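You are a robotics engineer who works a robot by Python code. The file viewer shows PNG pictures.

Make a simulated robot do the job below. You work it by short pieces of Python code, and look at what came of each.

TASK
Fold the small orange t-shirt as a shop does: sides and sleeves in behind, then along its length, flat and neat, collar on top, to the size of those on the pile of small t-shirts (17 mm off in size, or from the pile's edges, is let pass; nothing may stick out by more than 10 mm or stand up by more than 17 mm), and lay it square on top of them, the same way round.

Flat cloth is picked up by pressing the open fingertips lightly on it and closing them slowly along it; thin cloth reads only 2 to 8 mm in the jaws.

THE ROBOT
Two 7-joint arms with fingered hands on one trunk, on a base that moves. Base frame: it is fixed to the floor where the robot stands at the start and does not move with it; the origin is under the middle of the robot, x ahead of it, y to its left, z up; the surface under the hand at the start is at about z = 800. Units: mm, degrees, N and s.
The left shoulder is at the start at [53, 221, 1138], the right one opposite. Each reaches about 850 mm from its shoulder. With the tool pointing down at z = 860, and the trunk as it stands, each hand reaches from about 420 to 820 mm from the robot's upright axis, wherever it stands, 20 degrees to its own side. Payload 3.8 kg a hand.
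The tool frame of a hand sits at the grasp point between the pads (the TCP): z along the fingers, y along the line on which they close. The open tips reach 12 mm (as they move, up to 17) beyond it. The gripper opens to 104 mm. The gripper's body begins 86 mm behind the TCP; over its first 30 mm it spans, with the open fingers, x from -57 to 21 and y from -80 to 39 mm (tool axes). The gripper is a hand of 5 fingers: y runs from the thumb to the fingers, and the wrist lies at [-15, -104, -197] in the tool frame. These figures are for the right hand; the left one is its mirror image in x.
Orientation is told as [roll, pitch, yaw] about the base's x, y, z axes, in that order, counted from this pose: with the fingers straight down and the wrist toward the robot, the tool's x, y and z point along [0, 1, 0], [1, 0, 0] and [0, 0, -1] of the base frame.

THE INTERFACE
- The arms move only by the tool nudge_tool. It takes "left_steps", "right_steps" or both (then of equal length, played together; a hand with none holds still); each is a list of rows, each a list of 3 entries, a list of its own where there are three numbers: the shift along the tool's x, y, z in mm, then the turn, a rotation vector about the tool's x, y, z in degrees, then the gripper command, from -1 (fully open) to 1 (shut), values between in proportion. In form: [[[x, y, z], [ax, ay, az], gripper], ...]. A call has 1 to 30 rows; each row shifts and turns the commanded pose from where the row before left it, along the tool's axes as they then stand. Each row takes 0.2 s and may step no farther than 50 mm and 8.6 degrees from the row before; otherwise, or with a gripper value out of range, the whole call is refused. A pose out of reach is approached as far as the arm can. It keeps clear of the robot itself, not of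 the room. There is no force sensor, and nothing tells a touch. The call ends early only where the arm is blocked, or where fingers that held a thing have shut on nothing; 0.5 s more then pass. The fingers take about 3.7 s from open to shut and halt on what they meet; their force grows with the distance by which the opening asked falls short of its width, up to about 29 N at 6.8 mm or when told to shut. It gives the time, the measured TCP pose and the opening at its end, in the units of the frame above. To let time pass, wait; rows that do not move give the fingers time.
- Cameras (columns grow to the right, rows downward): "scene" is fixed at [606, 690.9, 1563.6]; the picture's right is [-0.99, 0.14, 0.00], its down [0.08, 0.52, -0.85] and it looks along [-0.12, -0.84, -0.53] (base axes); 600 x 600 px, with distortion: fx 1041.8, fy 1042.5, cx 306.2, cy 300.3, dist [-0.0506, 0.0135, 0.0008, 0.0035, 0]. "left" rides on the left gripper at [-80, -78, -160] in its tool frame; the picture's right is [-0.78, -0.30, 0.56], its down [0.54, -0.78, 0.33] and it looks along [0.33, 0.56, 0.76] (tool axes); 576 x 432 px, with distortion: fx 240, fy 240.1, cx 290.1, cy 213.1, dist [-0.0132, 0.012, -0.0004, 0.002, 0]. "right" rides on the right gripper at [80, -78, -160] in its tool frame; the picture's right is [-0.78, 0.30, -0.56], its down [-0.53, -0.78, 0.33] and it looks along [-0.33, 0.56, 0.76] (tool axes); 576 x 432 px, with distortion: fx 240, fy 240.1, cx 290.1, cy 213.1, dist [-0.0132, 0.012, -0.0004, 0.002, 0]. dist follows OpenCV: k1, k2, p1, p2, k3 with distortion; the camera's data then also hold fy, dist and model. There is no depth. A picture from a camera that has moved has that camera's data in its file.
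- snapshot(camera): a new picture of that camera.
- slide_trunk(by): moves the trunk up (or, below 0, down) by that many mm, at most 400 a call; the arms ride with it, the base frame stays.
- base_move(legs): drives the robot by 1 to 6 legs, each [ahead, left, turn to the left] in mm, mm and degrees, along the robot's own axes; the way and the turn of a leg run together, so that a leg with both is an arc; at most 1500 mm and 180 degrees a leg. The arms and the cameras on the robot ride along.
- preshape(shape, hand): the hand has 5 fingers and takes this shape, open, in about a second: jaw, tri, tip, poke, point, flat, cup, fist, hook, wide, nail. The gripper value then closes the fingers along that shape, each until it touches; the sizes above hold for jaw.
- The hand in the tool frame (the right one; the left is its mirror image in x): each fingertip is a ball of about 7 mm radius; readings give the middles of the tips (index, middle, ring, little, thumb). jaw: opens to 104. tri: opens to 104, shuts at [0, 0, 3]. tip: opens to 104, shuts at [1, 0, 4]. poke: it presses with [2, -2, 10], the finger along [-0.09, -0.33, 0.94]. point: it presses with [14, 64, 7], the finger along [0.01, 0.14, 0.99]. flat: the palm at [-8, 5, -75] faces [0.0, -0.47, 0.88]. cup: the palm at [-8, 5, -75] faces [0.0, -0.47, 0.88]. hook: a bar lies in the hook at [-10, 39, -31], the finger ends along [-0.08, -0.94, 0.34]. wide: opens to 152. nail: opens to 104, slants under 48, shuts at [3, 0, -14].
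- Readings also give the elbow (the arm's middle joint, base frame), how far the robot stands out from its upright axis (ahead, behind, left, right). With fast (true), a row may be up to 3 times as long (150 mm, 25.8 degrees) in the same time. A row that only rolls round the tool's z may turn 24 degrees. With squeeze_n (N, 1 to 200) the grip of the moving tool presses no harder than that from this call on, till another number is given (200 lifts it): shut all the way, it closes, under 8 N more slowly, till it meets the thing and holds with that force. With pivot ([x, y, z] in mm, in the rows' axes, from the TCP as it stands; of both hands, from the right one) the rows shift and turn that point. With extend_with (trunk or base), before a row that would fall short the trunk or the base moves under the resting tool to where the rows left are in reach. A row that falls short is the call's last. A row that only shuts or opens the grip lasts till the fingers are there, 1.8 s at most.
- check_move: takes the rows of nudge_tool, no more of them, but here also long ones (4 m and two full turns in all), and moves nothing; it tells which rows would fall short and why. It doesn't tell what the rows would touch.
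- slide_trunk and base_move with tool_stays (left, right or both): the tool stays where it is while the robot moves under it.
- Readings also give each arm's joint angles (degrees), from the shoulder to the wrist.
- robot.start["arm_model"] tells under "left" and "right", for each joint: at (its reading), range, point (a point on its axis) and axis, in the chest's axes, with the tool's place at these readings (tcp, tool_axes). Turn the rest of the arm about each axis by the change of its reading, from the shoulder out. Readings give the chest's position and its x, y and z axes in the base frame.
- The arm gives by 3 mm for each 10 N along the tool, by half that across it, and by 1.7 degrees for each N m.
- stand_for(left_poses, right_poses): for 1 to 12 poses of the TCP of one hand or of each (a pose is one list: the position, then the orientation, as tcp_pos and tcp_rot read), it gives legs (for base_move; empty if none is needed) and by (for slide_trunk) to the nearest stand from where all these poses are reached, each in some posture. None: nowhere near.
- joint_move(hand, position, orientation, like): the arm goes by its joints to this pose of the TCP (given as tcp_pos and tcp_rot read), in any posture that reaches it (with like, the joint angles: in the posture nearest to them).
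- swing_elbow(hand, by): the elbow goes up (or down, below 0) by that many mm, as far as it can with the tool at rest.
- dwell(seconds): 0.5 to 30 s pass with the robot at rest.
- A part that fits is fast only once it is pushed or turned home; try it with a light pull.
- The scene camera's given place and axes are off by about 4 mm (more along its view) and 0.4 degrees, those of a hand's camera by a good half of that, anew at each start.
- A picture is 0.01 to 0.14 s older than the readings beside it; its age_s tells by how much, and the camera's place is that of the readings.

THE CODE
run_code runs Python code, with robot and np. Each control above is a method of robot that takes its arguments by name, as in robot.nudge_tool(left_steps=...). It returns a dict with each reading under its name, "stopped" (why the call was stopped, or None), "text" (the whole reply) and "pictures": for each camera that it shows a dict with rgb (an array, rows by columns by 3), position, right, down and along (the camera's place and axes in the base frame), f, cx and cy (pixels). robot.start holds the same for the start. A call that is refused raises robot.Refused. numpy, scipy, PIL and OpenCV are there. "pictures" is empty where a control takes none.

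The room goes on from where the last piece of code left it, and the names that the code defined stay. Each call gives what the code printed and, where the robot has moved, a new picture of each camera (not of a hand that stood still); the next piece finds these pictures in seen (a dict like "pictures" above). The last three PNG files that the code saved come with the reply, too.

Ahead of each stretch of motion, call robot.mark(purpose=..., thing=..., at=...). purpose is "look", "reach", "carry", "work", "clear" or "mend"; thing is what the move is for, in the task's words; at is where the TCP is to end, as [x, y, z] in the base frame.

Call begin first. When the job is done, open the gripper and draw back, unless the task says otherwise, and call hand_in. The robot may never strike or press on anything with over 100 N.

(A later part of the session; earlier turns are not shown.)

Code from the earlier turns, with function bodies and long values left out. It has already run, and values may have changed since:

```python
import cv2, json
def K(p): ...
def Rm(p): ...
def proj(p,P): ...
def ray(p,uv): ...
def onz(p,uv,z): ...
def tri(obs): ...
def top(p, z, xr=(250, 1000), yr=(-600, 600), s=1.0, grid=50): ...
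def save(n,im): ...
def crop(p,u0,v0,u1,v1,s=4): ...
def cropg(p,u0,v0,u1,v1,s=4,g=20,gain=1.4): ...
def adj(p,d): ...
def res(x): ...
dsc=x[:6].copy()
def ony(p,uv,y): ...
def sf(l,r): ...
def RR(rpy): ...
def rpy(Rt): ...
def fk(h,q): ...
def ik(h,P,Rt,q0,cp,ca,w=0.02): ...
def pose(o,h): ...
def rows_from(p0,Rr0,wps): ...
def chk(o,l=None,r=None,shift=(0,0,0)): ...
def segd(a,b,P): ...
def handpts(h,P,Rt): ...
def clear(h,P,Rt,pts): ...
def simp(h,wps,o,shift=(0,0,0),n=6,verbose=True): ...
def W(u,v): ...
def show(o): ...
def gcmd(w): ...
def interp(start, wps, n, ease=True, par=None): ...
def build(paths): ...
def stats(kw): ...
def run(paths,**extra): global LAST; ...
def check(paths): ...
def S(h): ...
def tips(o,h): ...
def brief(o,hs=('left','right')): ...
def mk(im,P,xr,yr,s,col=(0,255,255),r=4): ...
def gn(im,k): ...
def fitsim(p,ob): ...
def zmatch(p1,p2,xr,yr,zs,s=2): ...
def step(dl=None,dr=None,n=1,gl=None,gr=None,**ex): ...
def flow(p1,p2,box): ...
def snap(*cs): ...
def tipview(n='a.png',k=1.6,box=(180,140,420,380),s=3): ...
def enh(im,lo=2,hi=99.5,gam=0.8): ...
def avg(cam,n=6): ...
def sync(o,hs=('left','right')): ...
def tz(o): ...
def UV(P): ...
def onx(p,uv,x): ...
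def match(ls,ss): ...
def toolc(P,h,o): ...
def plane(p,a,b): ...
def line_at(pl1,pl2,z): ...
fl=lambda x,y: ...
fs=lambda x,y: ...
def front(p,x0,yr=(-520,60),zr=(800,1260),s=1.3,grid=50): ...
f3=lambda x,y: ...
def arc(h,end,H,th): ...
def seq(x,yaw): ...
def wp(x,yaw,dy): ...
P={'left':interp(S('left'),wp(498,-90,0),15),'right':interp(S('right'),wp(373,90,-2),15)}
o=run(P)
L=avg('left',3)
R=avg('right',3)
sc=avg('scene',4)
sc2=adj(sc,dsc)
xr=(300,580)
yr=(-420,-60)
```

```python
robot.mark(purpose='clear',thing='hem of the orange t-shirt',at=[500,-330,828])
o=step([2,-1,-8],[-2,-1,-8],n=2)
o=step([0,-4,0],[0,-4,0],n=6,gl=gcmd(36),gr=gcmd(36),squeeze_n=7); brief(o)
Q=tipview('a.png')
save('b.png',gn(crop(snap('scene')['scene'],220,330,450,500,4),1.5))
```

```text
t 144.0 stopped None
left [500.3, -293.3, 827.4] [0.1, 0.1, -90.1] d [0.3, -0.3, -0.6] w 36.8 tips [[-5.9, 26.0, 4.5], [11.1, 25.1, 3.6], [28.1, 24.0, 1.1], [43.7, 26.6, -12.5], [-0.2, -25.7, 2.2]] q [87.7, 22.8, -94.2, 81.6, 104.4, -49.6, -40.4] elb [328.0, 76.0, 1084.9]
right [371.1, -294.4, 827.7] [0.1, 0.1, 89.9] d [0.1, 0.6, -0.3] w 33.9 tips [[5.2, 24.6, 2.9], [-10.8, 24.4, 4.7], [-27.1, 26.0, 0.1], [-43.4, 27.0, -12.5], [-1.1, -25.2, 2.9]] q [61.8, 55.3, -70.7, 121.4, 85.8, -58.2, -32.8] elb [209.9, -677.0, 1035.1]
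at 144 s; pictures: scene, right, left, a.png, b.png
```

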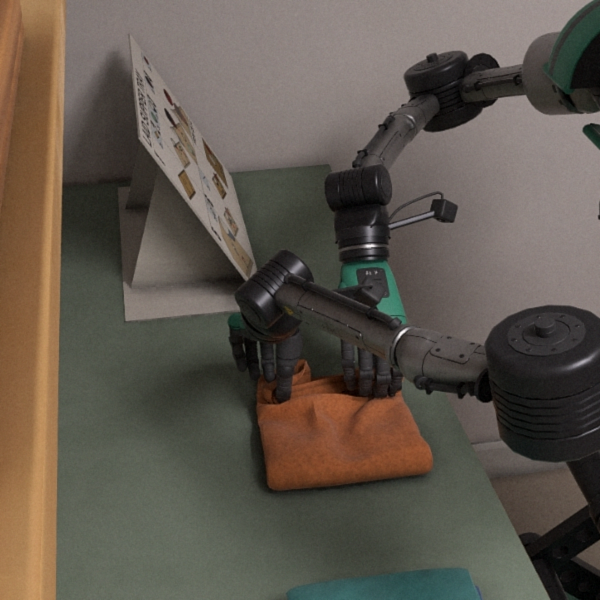

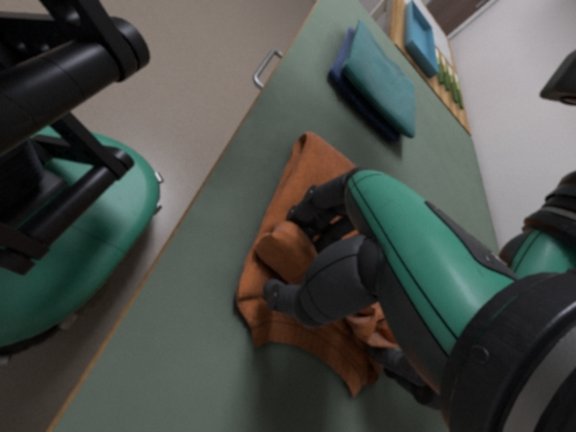

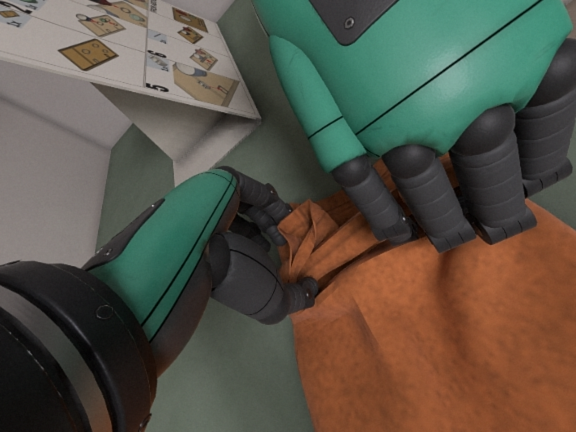

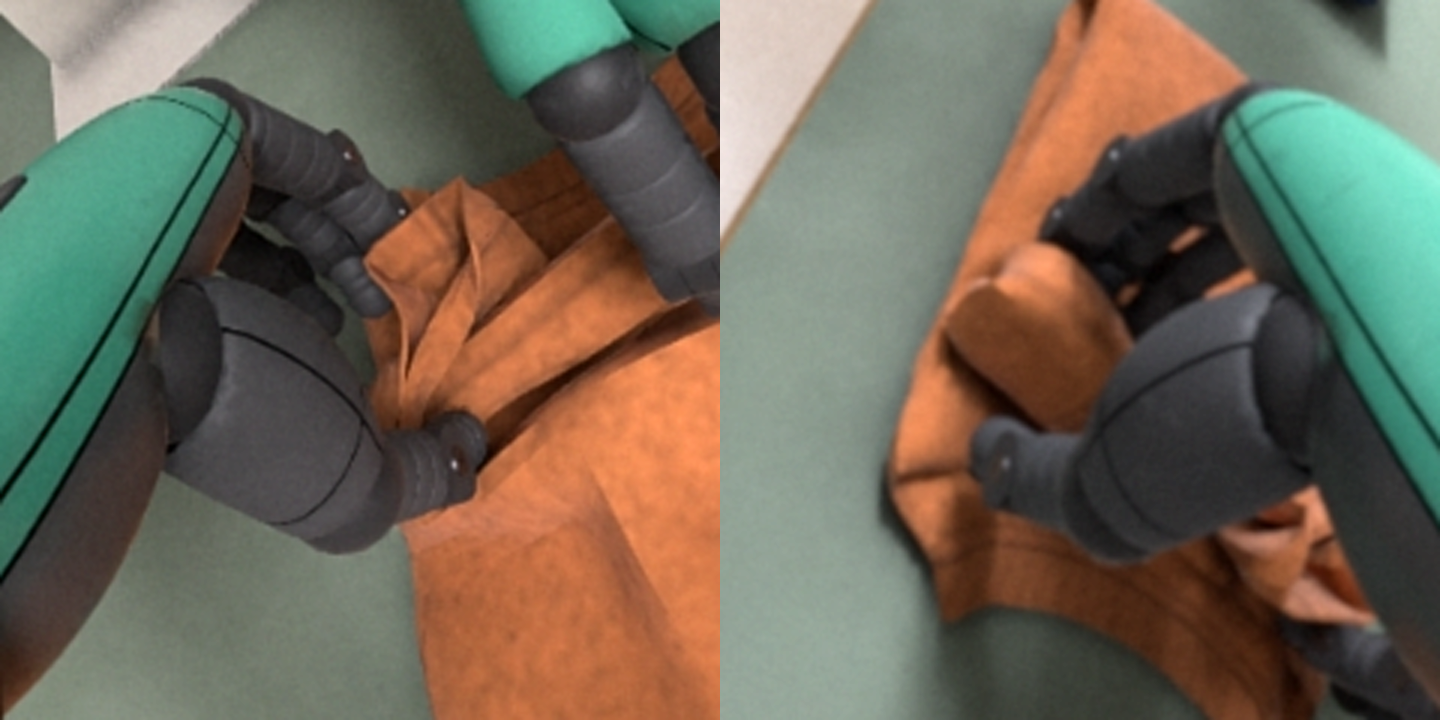

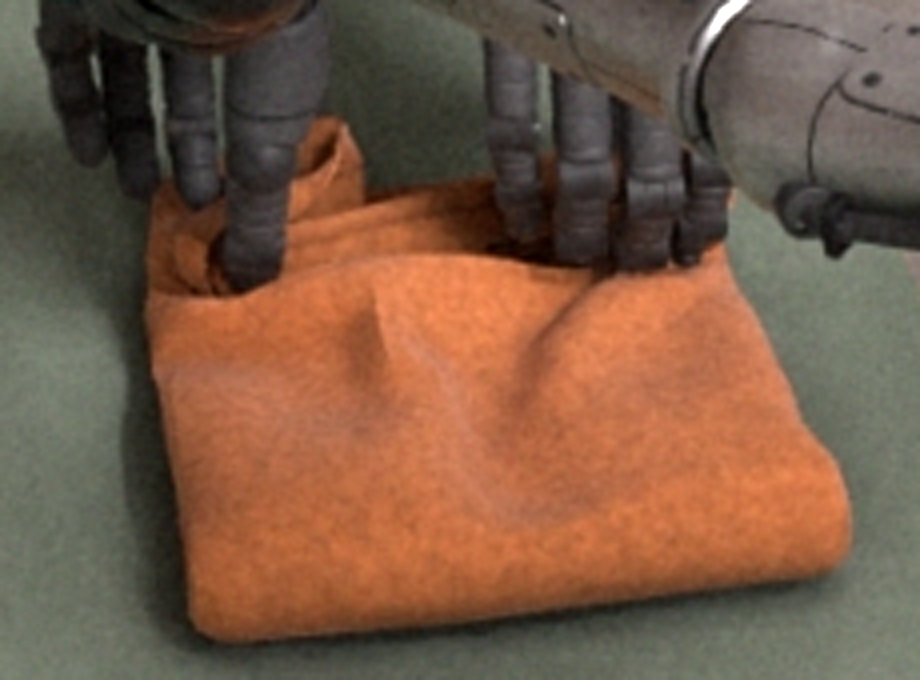

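```python
P={}
for h in('left','right'):
    a=np.array(S(h)); g=gcmd(44)
    P[h]=interp(list(a),[[a[0],a[1]-15,824,0,0,a[5],g],[a[0],a[1]-52,823,0,0,a[5],g],[a[0],a[1]-66,850,0,0,a[5],g],[a[0],a[1]-62,880,0,0,a[5],g]],12)
o=run(P); brief(o)
L=avg('left',3); R=avg('right',3); sc=avg('scene',4); sc2=adj(sc,dsc)
xr=(300,580); yr=(-420,-60)
save('a.png',np.hstack([gn(top(sc2,812,xr,yr,2,25),1.3),gn(top(L,812,xr,yr,2,25),1.5)]))
save('b.png',gn(crop(sc,220,330,450,500,4),1.5))
save('c.png',gn(top(R,812,xr,yr,2,25),1.5))
```

```text
t 146.9 stopped None
left [499.9, -355.4, 879.6] [0.1, 0.0, -90.0] d [-0.1, -0.4, -0.4] w 43.0 tips [[-6.3, 28.5, 4.3], [10.8, 29.0, 3.7], [27.1, 29.6, 0.5], [41.6, 30.9, -11.4], [-1.3, -30.3, 2.7]] q [93.2, 13.3, -93.1, 76.4, 105.7, -52.3, -34.2] elb [342.0, 28.0, 1110.0]
right [370.8, -355.9, 880.1] [0.1, 0.1, 89.9] d [-0.2, 1.1, 0.1] w 43.2 tips [[5.9, 28.9, 4.5], [-10.6, 29.0, 3.4], [-26.6, 30.0, -0.4], [-43.0, 32.5, -11.4], [-0.3, -30.0, 3.0]] q [63.4, 67.2, -63.2, 125.4, 98.8, -62.9, -40.2] elb [172.9, -710.9, 1070.9]
at 147 s; pictures: scene, right, left, a.png, b.png, c.png
```

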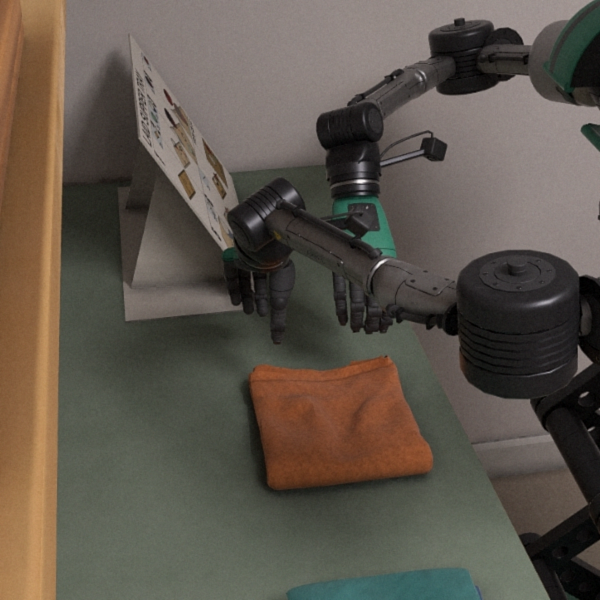

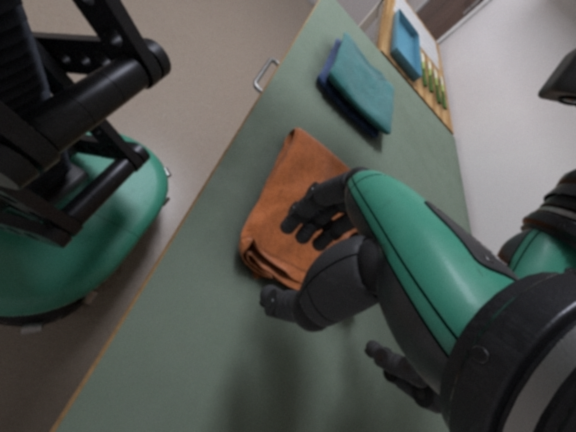

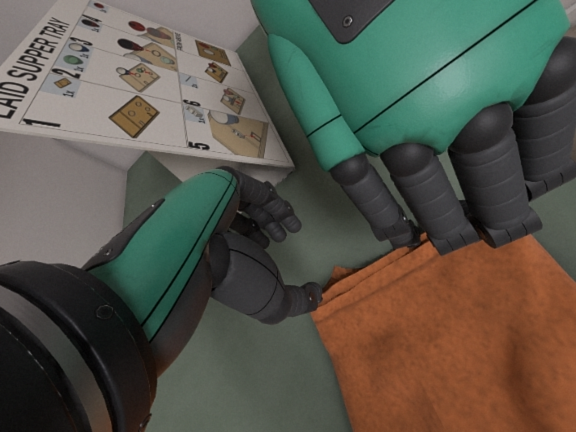

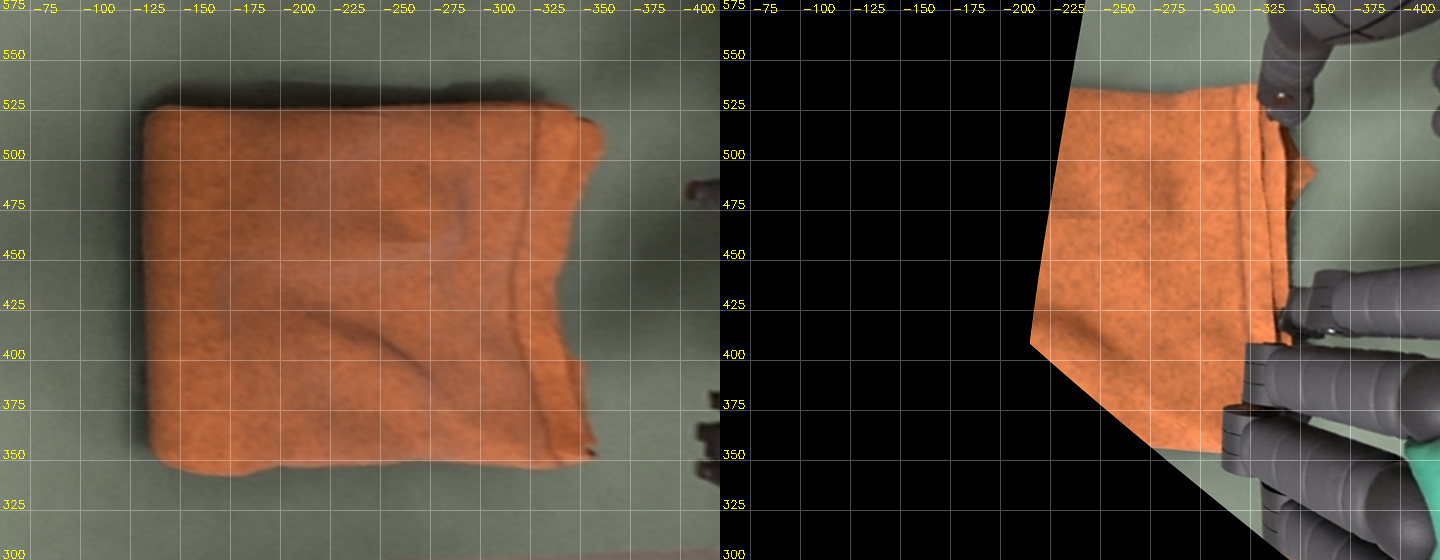

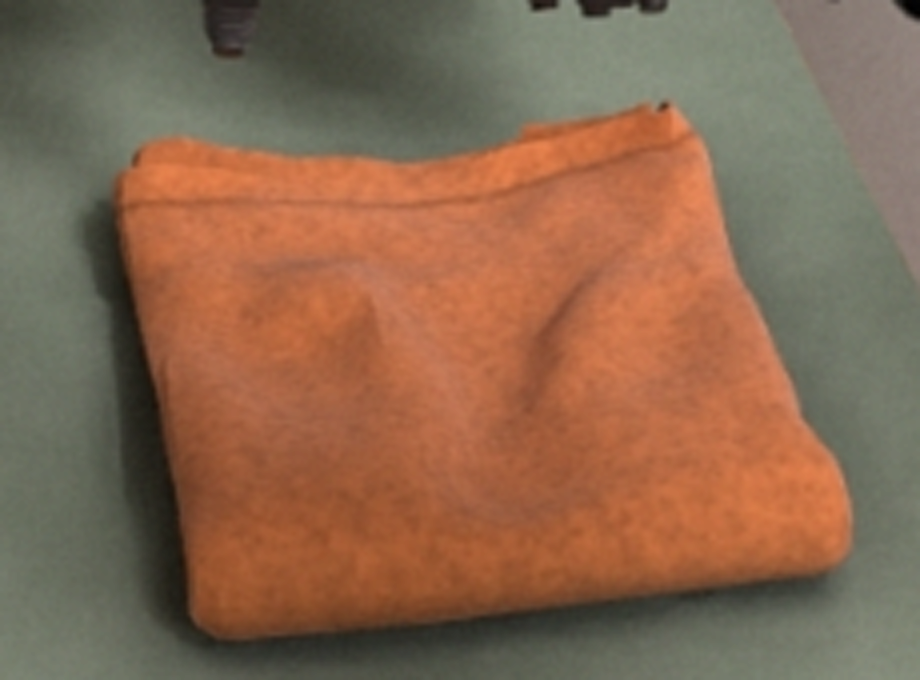

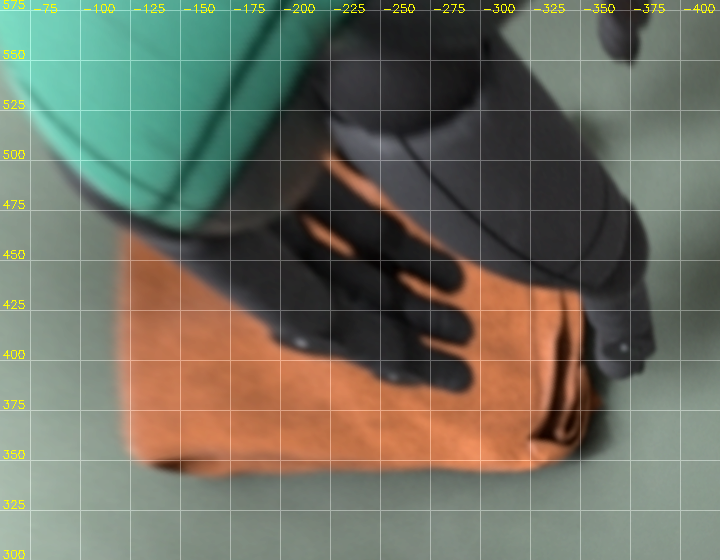

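```python
L=avg('left',16); R=avg('right',16); sc=avg('scene',16); sc2=adj(sc,dsc)
def hp(im,s1=0.8,s2=4):
    g=np.log(im[...,0].astype(np.float32)+im[...,1]+10); return cv2.GaussianBlur(g,(0,0),s1)-cv2.GaussianBlur(g,(0,0),s2)
def orange(im):
    f=im.astype(np.float32); return ((f[...,0]>1.35*f[...,1])&(f[...,0]>45)).astype(np.float32)
def sweep(A,B,xr,yr,zs,win=7,dB=(0,0,0)):
    B=dict(B); B['position']=np.array(B['position'])+dB
    C=[]
    for z in zs:
        a=top(A,z,xr,yr,1,0); b=top(B,z,xr,yr,1,0)
        m=cv2.erode(orange(a)*orange(b),np.ones((5,5)))
        a=np.clip(hp(a),-.06,.06)*m; b=np.clip(hp(b),-.06,.06)*m; G=lambda x:cv2.GaussianBlur(x,(0,0),win)
        C.append(np.where(G(m)>0.4,G(a*b)/np.sqrt(G(a*a)*G(b*b)+1e-12),0))
    C=np.array(C); return np.array(zs)[C.argmax(0)],C.max(0)
xr=(330,550); yr=(-380,-110); zs=np.arange(800,842,1.)
best=[]
for dx in np.arange(-10,5,1.):
    Z,Cm=sweep(sc2,L,xr,yr,zs[::2],dB=(dx,0,0)); best.append((dx,round(float(Cm[Cm>0].mean()),3)))
print(best)
dx=max(best,key=lambda t:t[1])[0]
Z,Cm=sweep(sc2,L,xr,yr,zs,dB=(dx,0,0))
def showZ(Z,Cm,xr,yr,lo,hi,th=0.35,s=3,stp=15):
    im=cv2.applyColorMap((np.clip((Z-lo)/(hi-lo),0,1)*255).astype(np.uint8),cv2.COLORMAP_JET)[...,::-1].copy(); im[Cm<th]=0
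    im=cv2.resize(im,None,fx=s,fy=s,interpolation=cv2.INTER_NEAREST)
    for r in range(5,Z.shape[0],stp):
        for c in range(5,Z.shape[1],stp):
            if Cm[r,c]>=th: cv2.putText(im,str(int(Z[r,c]-lo)),(c*s-8,r*s+4),0,0.42,(255,255,255),1)
    return im
save('a.png',np.hstack([showZ(Z,Cm,xr,yr,800,840),gn(top(sc2,815,xr,yr,3,25),1.3)]))
save('b.png',np.hstack([gn(crop(R,220,190,330,310,7),1.9),gn(crop(L,290,210,450,330,7),1.6)]))
```

```text
[(np.float64(-10.0), 0.398), (np.float64(-9.0), 0.408), (np.float64(-8.0), 0.442), (np.float64(-7.0), 0.507), (np.float64(-6.0), 0.566), (np.float64(-5.0), 0.567), (np.float64(-4.0), 0.508), (np.float64(-3.0), 0.439), (np.float64(-2.0), 0.403), (np.float64(-1.0), 0.388), (np.float64(0.0), 0.381), (np.float64(1.0), 0.381), (np.float64(2.0), 0.381), (np.float64(3.0), 0.383), (np.float64(4.0), 0.387)]
at 147 s; pictures: a.png, b.png
```

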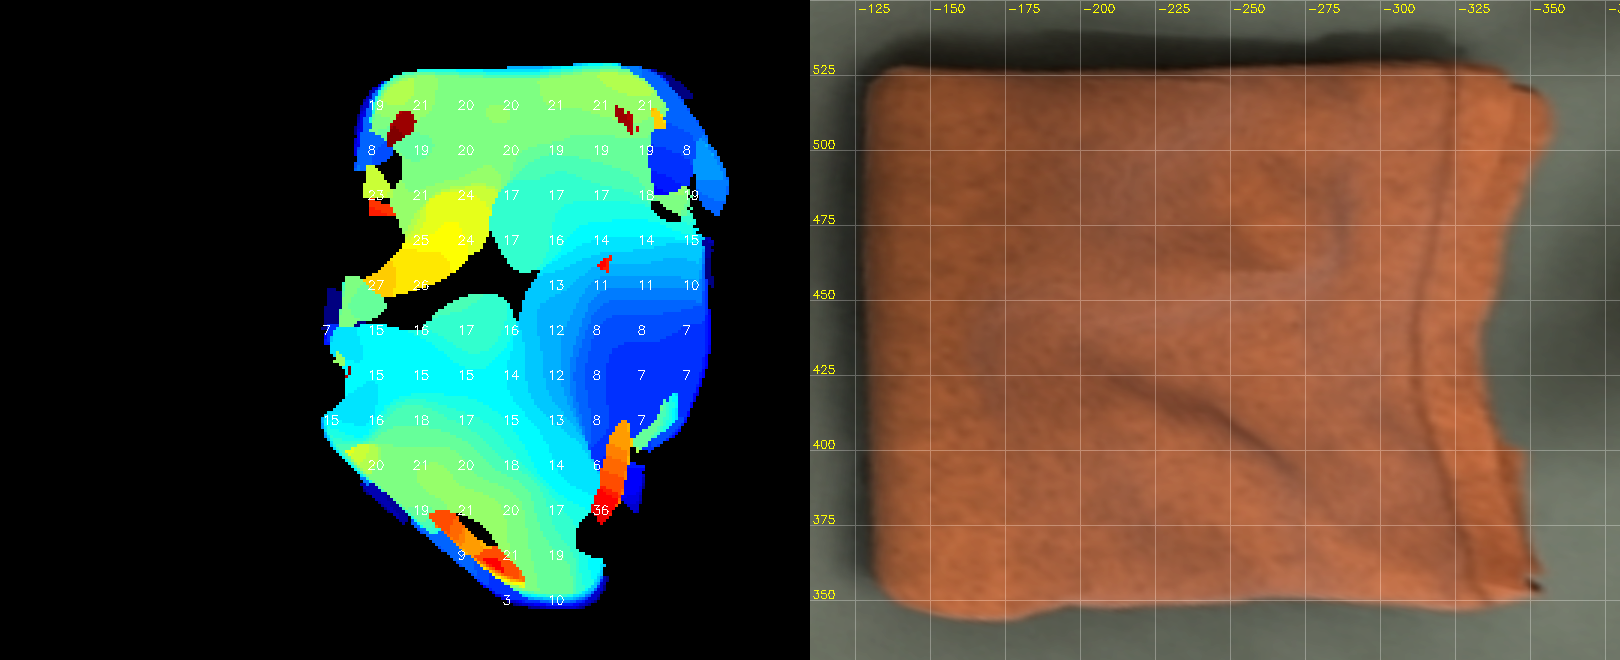

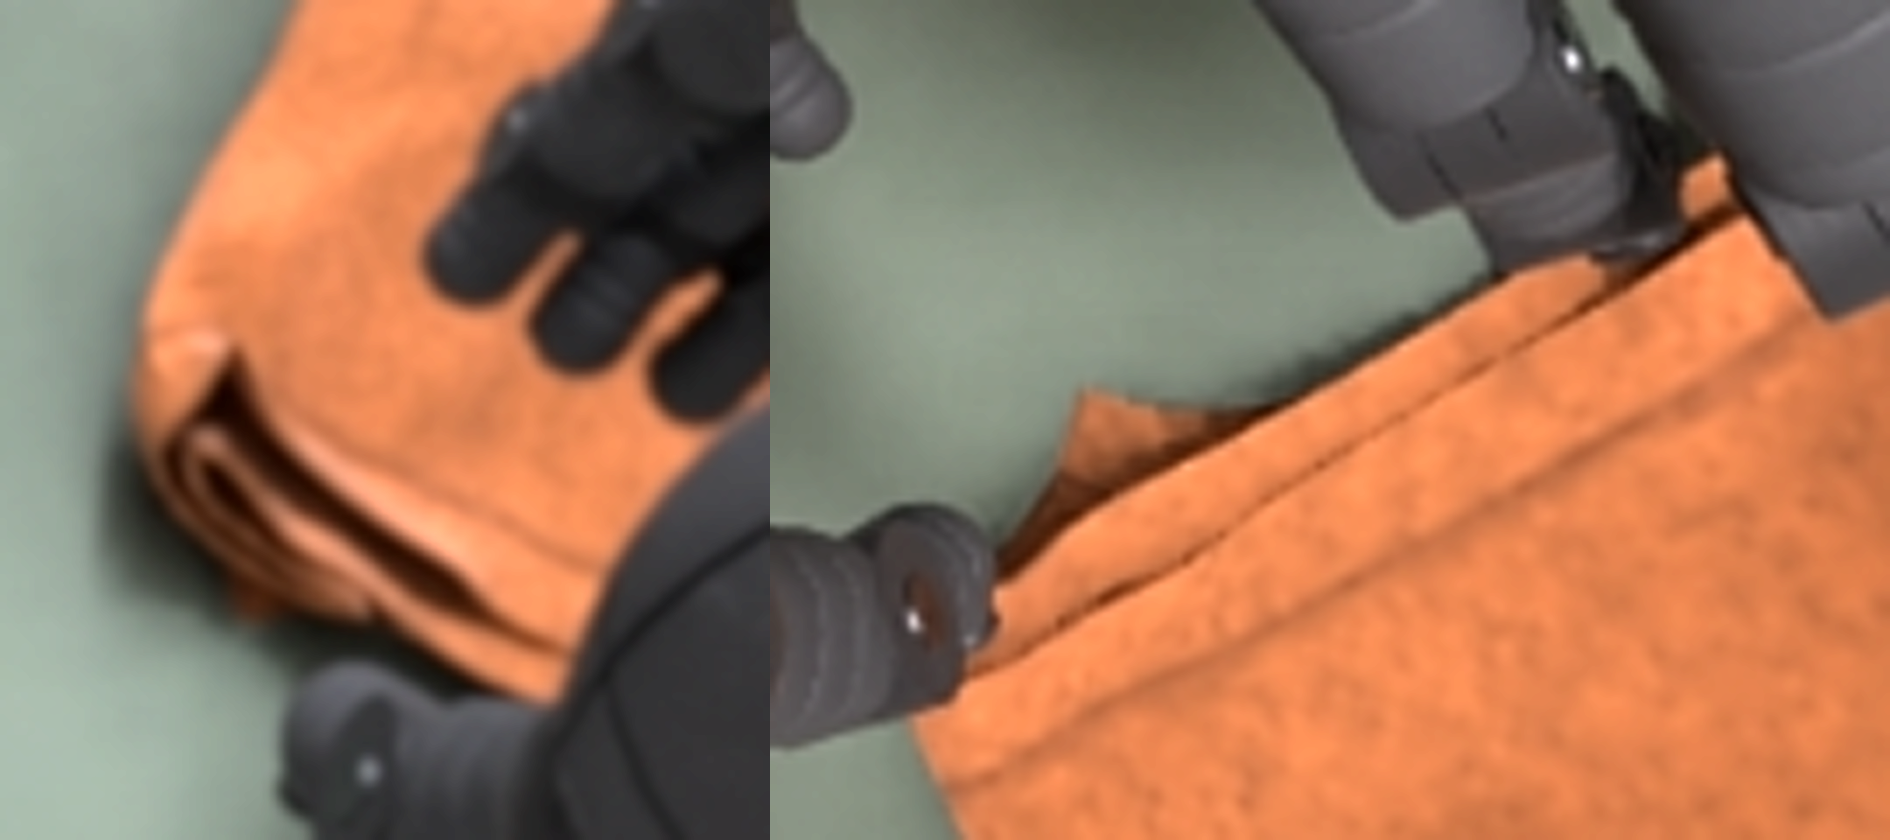

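```python
robot.mark(purpose='reach',thing='shoulders and hem of the folded orange t-shirt',at=[501,-333,811])
g60=gcmd(60)
P={'left':interp(S('left'),[[501,-335,850,0,4.0,-90,g60],[501,-333,811,0,4.3,-90,g60]],8,par=[0,0.5,1]),
   'right':interp(S('right'),[[371,-336,850,0,-2.5,90,g60],[371,-334,810,0,-2.7,90,g60]],8,par=[0,0.5,1])}
o=run(P); brief(o); tz(o)
print(np.round(tips(o,'left'),1),np.round(tips(o,'right'),1))
Q=tipview('a.png')
```

```text
t 148.9 stopped None
left [501.1, -334.3, 813.2] [0.3, 4.2, -90.0] d [0.1, -1.3, 2.2] w 60.4 tips [[-5.4, 36.6, 3.2], [11.2, 37.1, 3.7], [27.8, 37.5, 0.5], [41.9, 39.1, -12.3], [1.1, -37.7, 2.6]] q [89.1, 12.6, -97.5, 73.3, 102.9, -50.2, -36.8] elb [340.0, 25.0, 1087.1]
right [371.2, -332.6, 813.3] [-0.4, -2.9, 89.9] d [0.2, 1.4, 3.3] w 59.0 tips [[6.7, 36.8, 3.8], [-11.6, 37.1, 3.9], [-26.5, 38.2, 0.1], [-42.7, 38.5, -12.6], [0.6, -37.6, 2.3]] q [57.9, 63.0, -69.3, 120.9, 93.1, -53.4, -44.3] elb [178.9, -700.1, 1043.9]
left tip centres z [807.3 806.9 810.1 822.8 813.4]
right tip centres z [811.3 811.4 815.3 828.1 809.1]
[[ 495.7 -370.6  807.3]
 [ 512.3 -371.   806.9]
 [ 528.9 -371.7  810.1]
 [ 542.9 -374.2  822.8]
 [ 502.2 -296.5  813.4]] [[ 364.6 -295.6  811.3]
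 [ 382.9 -295.4  811.4]
 [ 397.8 -294.5  815.3]
 [ 413.9 -294.9  828.1]
 [ 370.6 -370.   809.1]]
at 149 s; pictures: scene, right, left, a.png
```

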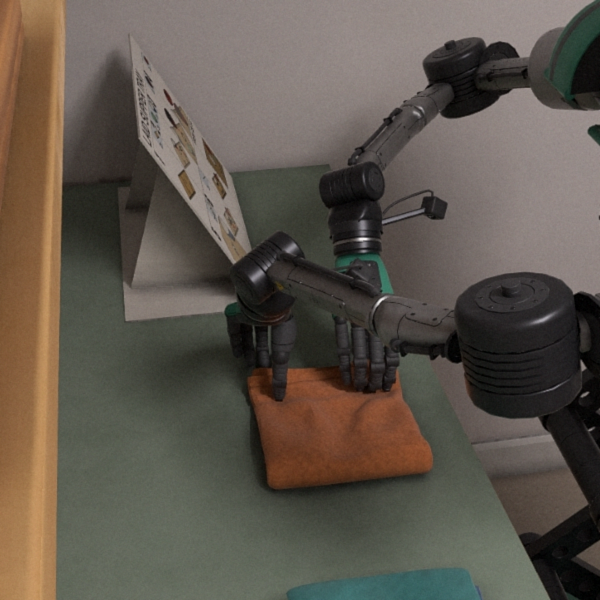

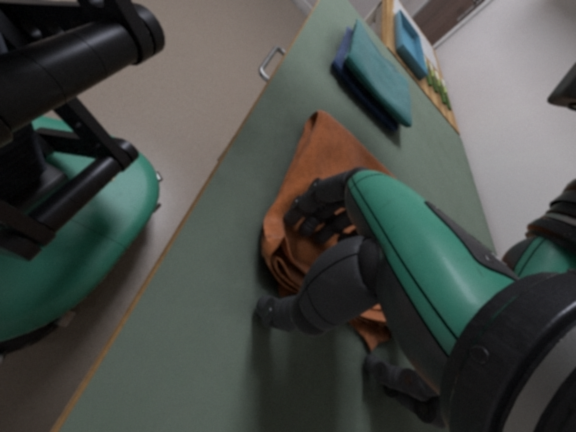

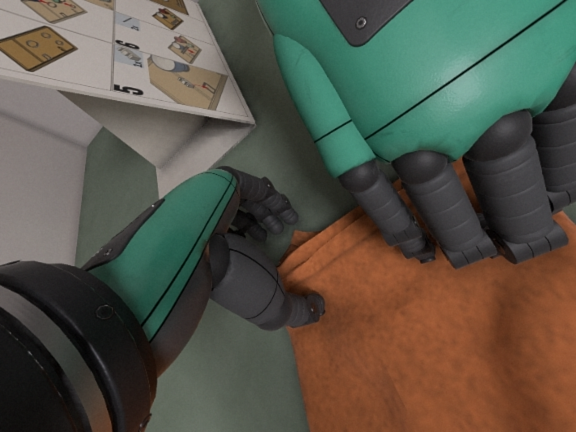

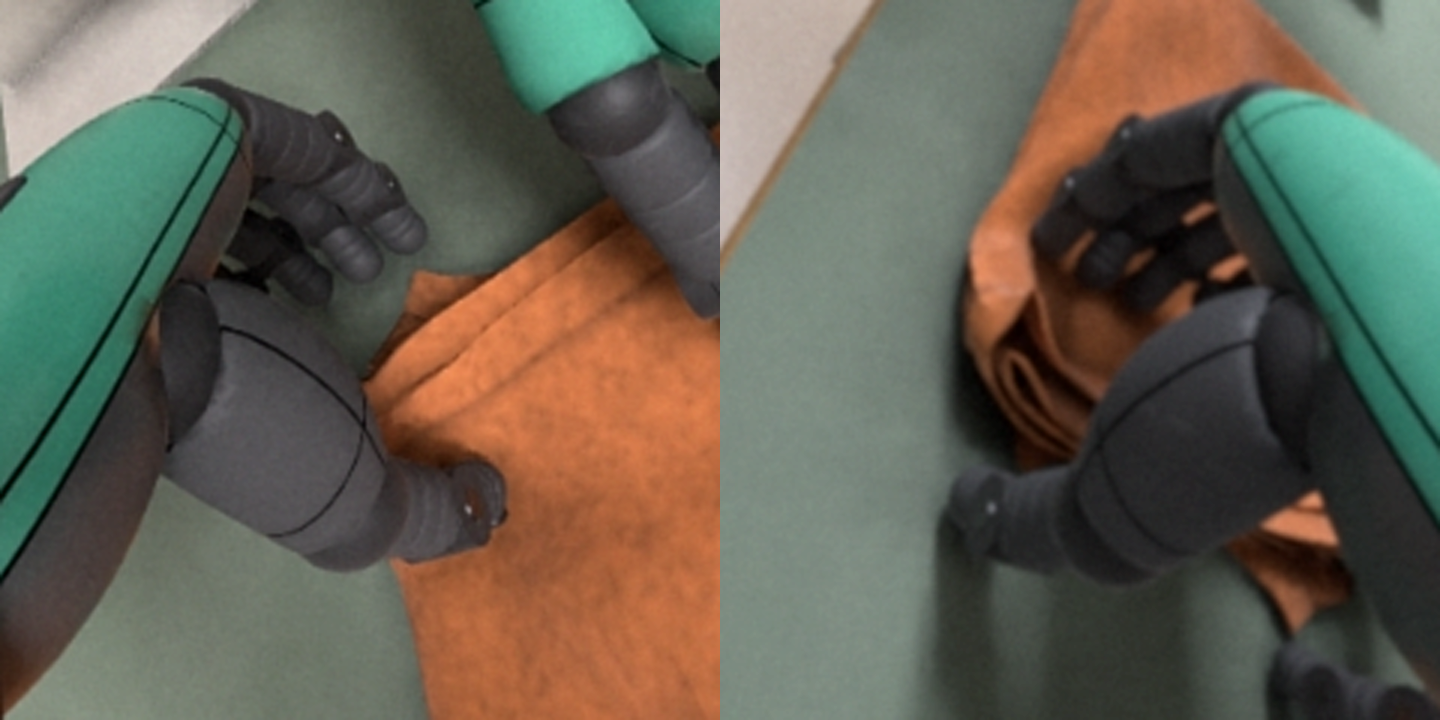

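```python
robot.mark(purpose='work',thing='pinch shoulders and hem of the folded orange t-shirt',at=[501,-318,810])
ws=np.linspace(60,22,10)[1:]
P={}
for h,dz_,sg,zc in(('left',7.2,1,810.2),('right',6.5,-1,809.4)):
    a=np.array(S(h)); A=np.tile(a,(len(ws),1))
    A[:,1]=a[1]+15*np.arange(1,10)/9; A[:,2]=zc
    A[:,4]=sg*np.degrees(np.arcsin(dz_/(ws+16))); A[:,6]=[gcmd(w) for w in ws]
    P[h]=A
o=run(P,squeeze_n=8); brief(o); tz(o)
Q=tipview('a.png')
save('b.png',gn(crop(snap('scene')['scene'],220,330,450,500,4),1.5))
```

```text
t 151.2 stopped None
left [501.5, -318.7, 812.1] [0.1, 10.7, -89.9] d [0.5, -0.7, 1.9] w 27.8 tips [[-6.6, 16.8, 3.4], [11.6, 18.7, 3.2], [28.3, 16.3, -0.2], [42.1, 18.6, -13.0], [0.2, -16.5, 0.4]] q [91.5, 11.0, -99.6, 72.5, 101.0, -54.8, -33.5] elb [342.0, 16.9, 1098.2]
right [370.8, -317.1, 811.8] [0.1, -10.1, 89.8] d [-0.2, 1.9, 2.4] w 26.0 tips [[6.4, 18.0, 3.0], [-11.0, 19.6, 3.0], [-27.4, 17.0, 0.0], [-42.9, 17.3, -12.1], [1.9, -11.2, -0.5]] q [54.0, 63.1, -67.5, 119.3, 99.9, -48.4, -51.6] elb [172.0, -701.0, 1037.0]
left tip centres z [805.6 805.5 809.3 821.5 814.8]
right tip centres z [812.  812.3 814.7 826.7 810.3]
at 152 s; pictures: scene, right, left, a.png, b.png
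```

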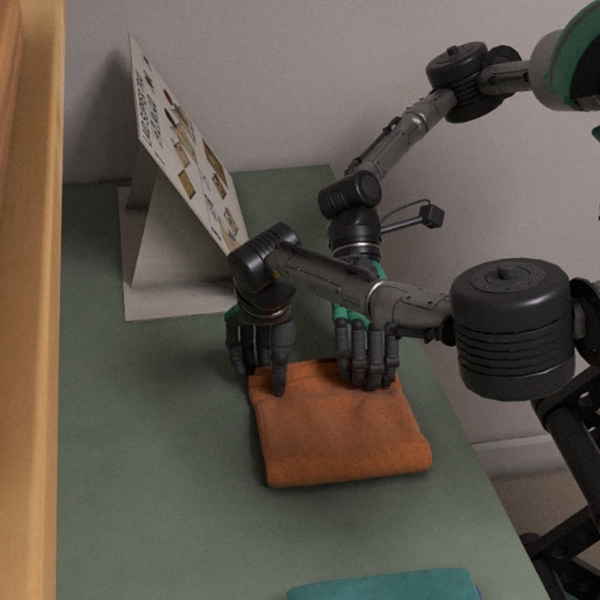

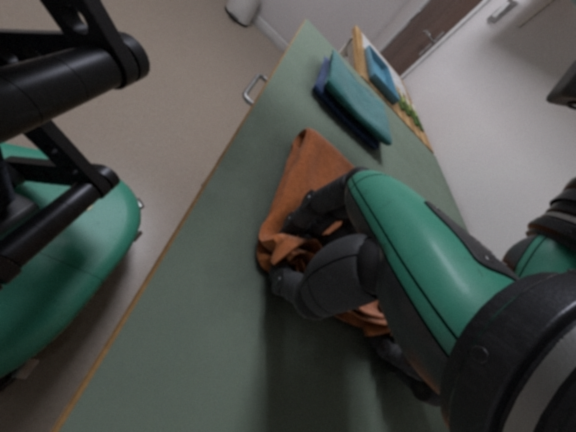

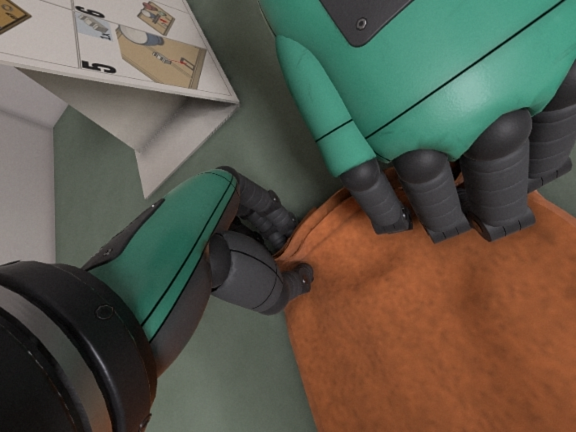

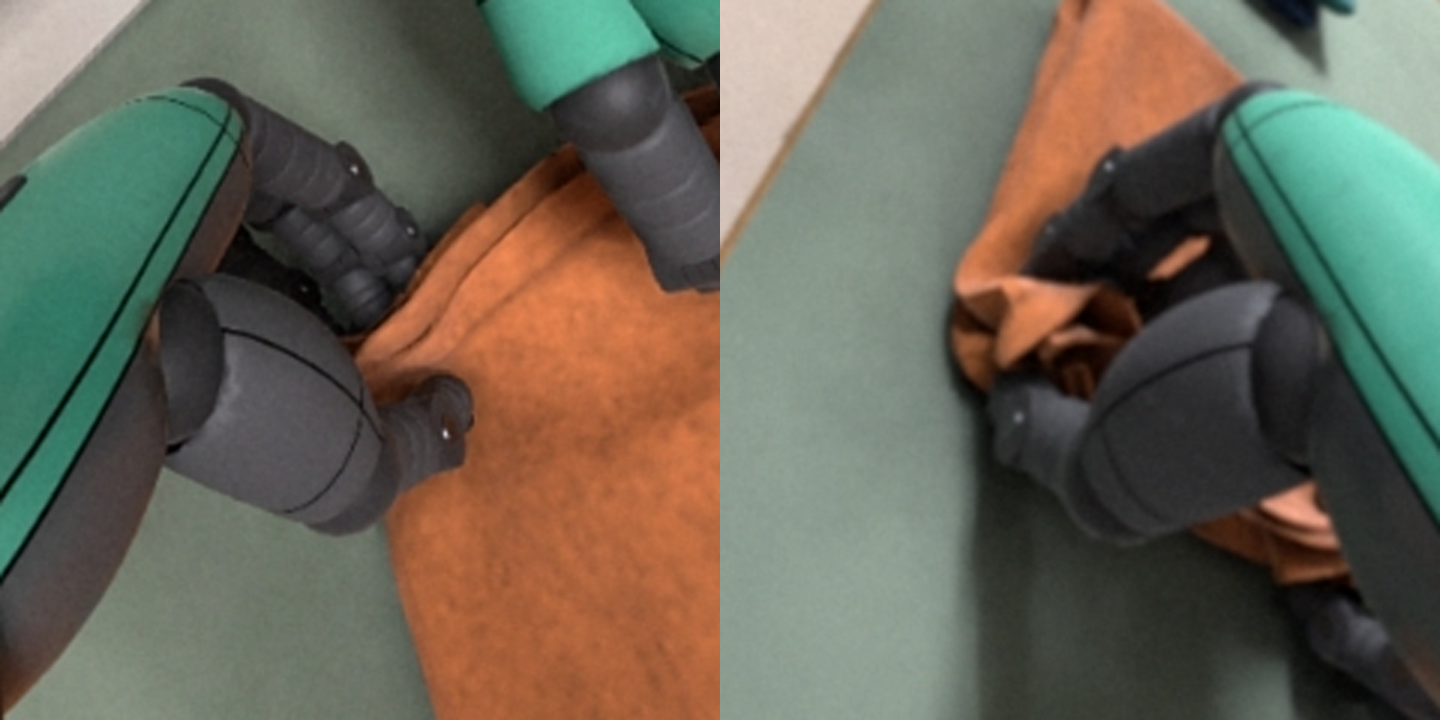

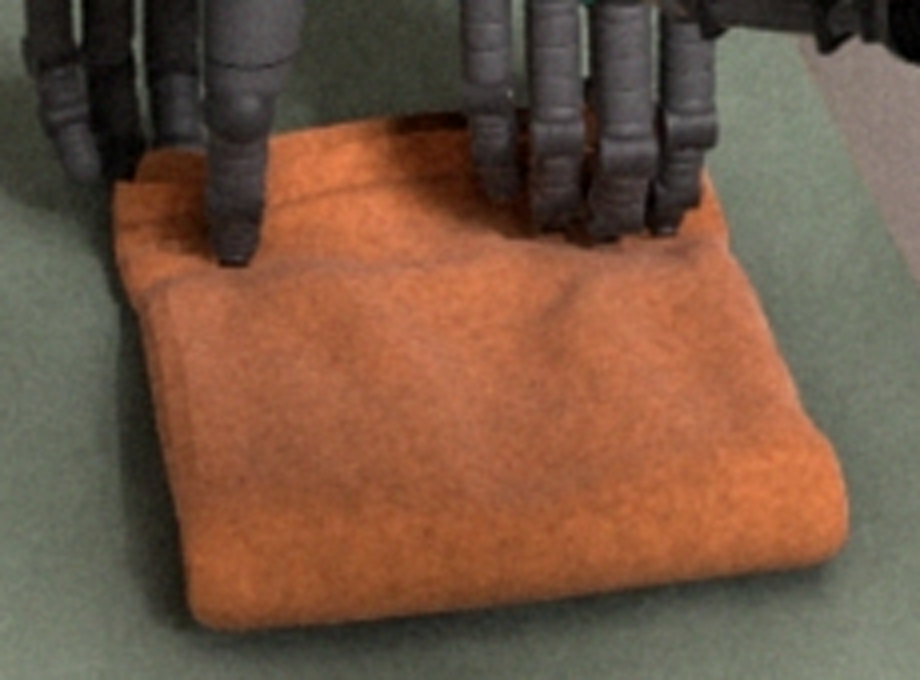

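```python
o=step([0,2,0,0,0,0],[0,2,0,0,-2,0],n=4,gl=1,gr=1,squeeze_n=18)
o=step([0,0,0],[0,0,0],n=2); brief(o)
robot.mark(purpose='carry',thing='folded orange t-shirt',at=[505,177,860])
o=step([0,8,42,0,-4,0],[0,8,43,0,5,0],n=5); brief(o)
Q=tipview('a.png',box=(160,150,420,410))
save('b.png',gn(crop(snap('scene')['scene'],220,320,450,500,4),1.5))
```

```text
t 154.7 stopped None
left [500.9, -317.2, 813.7] [0.1, 10.7, -89.9] d [-0.1, -1.2, 3.5] w 7.9 tips [[-6.9, 10.4, 4.1], [12.2, 10.5, 3.1], [27.6, 7.4, -0.1], [43.3, 8.8, -13.0], [0.5, -8.2, 1.6]] q [91.6, 11.4, -99.5, 72.9, 101.0, -54.8, -33.4] elb [341.9, 19.1, 1098.2]
right [370.9, -315.5, 812.6] [-0.1, -11.8, 89.8] d [-0.1, 1.5, 3.2] w 9.5 tips [[6.7, 12.3, 3.0], [-11.2, 10.9, 2.6], [-27.2, 6.9, 0.8], [-42.6, 8.3, -12.0], [0.7, -5.7, 0.0]] q [53.0, 63.3, -66.9, 118.9, 102.0, -47.4, -53.9] elb [170.1, -701.0, 1035.9]
t 156.1 stopped None
left [500.8, -308.3, 852.2] [0.0, 6.9, -89.9] d [-0.2, -0.3, 0.0] w 3.3 tips [[-6.0, 10.2, 4.1], [11.2, 10.5, 3.8], [28.3, 4.0, 1.2], [43.3, 5.0, -13.3], [0.5, -8.2, 1.6]] q [94.0, 16.7, -96.9, 78.7, 103.7, -55.0, -33.8] elb [340.0, 45.0, 1113.0]
right [371.5, -308.0, 852.6] [0.1, -6.9, 89.8] d [0.5, 1.0, 0.2] w 5.5 tips [[6.2, 11.1, 3.9], [-11.5, 10.0, 3.6], [-26.4, 5.6, 0.8], [-43.4, 6.9, -12.3], [1.3, -4.8, 0.5]] q [59.4, 61.7, -66.0, 122.9, 96.5, -54.3, -41.4] elb [185.9, -696.9, 1046.0]
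at 156 s; pictures: scene, right, left, a.png, b.png
```

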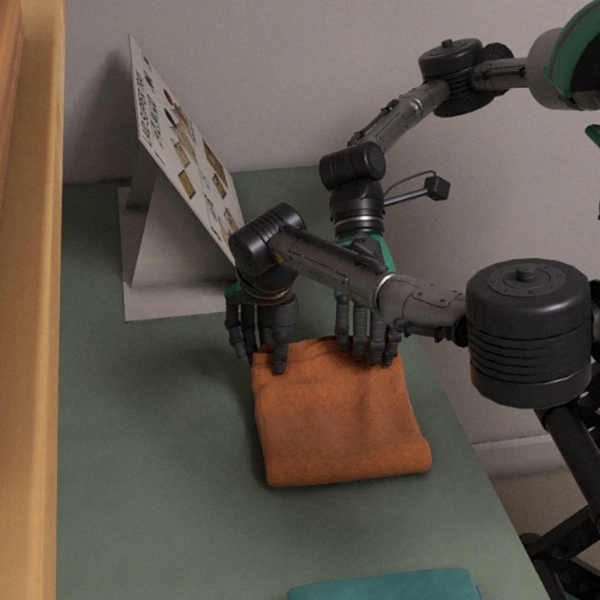

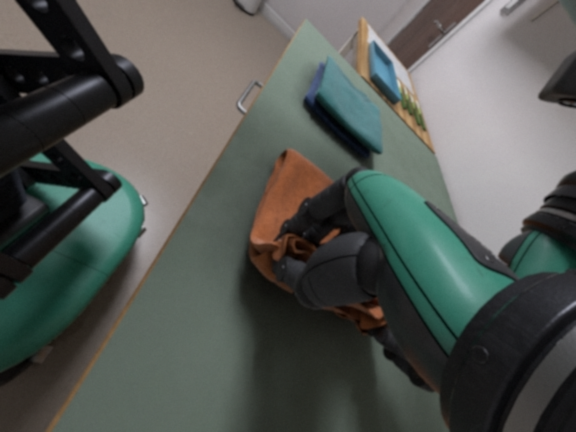

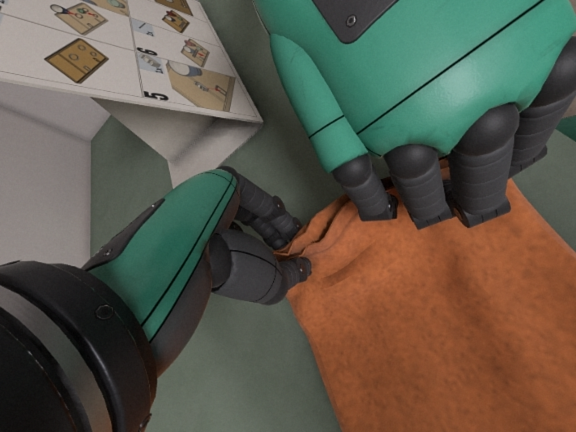

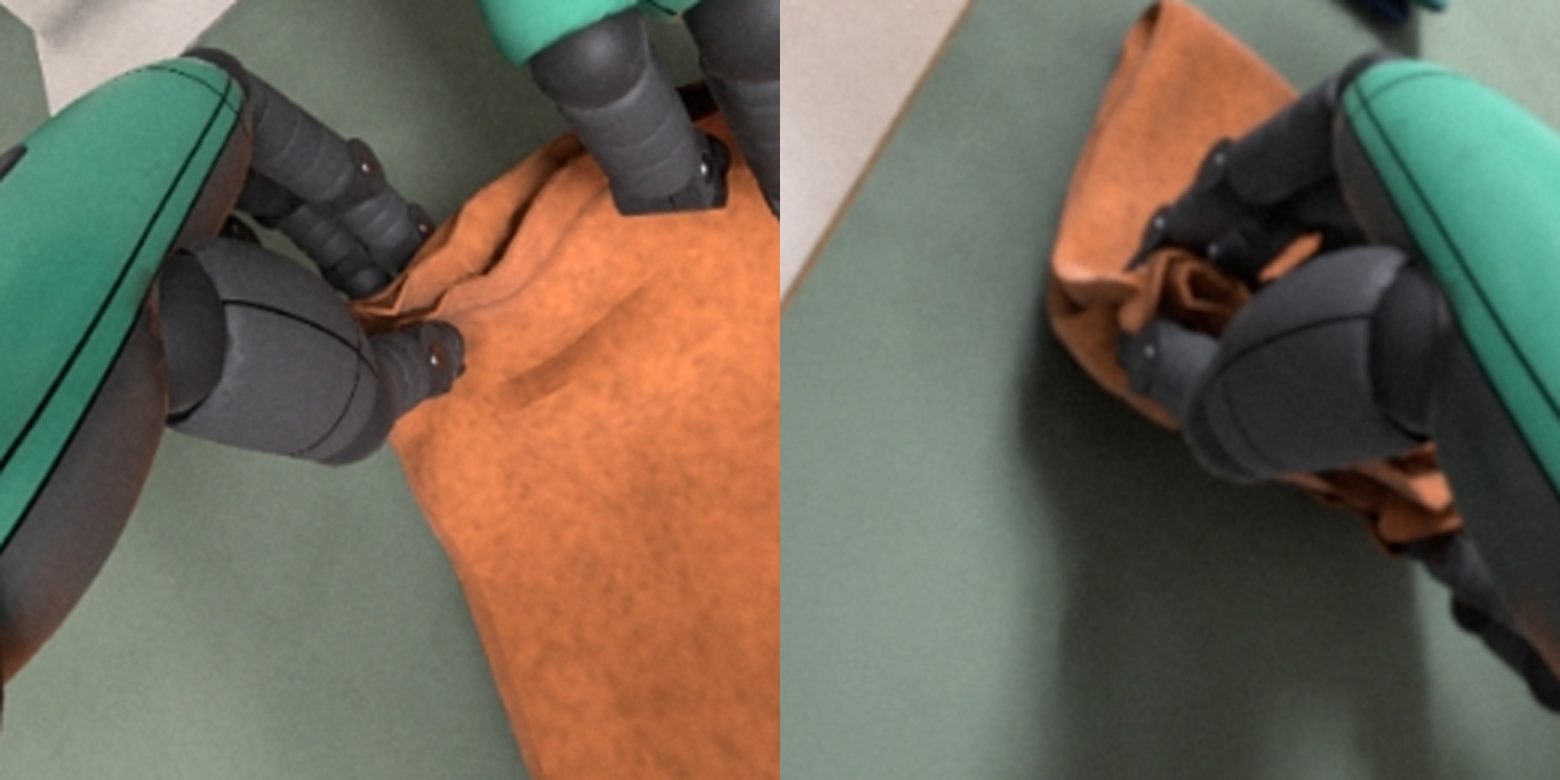

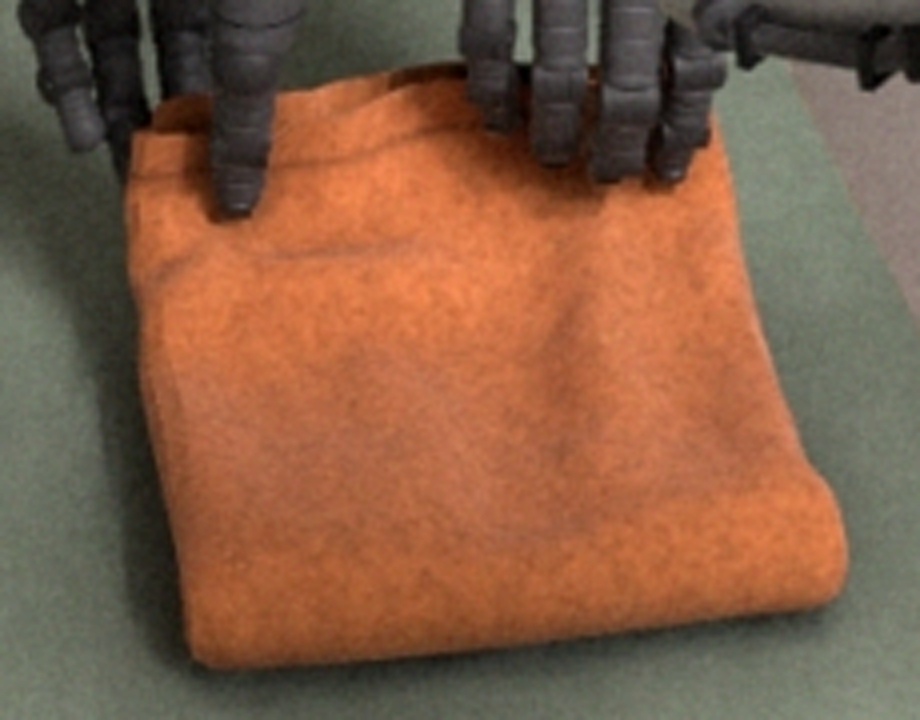

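```python
P={'left':interp(S('left'),[[501,-278,905,0,4,-90,1],[501,-225,955,0,1,-90,1]],8),
   'right':interp(S('right'),[[371,-279,905,0,-4,90,1],[371,-226,955,0,-1,90,1]],8)}
o=run(P); brief(o)
R=avg('right',6); L=avg('left',4)
save('a.png',np.hstack([gn(crop(L,220,170,460,400,3),1.5),gn(crop(R,190,170,430,400,3),2.0)]))
save('b.png',gn(crop(snap('scene')['scene'],220,300,470,500,4),1.5))
```

```text
t 158.5 stopped None
left [500.9, -225.5, 954.5] [0.2, 1.0, -90.0] d [-0.1, -0.5, -0.5] w 3.2 tips [[-7.2, 10.6, 4.0], [10.1, 11.5, 4.3], [28.3, 4.0, 1.2], [43.3, 5.0, -13.3], [-1.3, -8.8, 1.5]] q [99.4, 34.9, -88.7, 91.3, 112.1, -62.2, -38.6] elb [309.0, 131.9, 1142.9]
right [371.4, -224.9, 954.7] [-0.2, -1.1, 89.9] d [0.4, 1.1, -0.3] w 4.0 tips [[7.1, 9.7, 4.3], [-11.2, 10.2, 3.5], [-26.9, 3.7, -0.3], [-41.9, 5.8, -11.7], [1.3, -4.8, 0.5]] q [77.6, 43.0, -66.4, 122.1, 91.3, -68.6, -15.7] elb [273.9, -632.0, 1066.9]
at 159 s; pictures: scene, right, left, a.png, b.png
```

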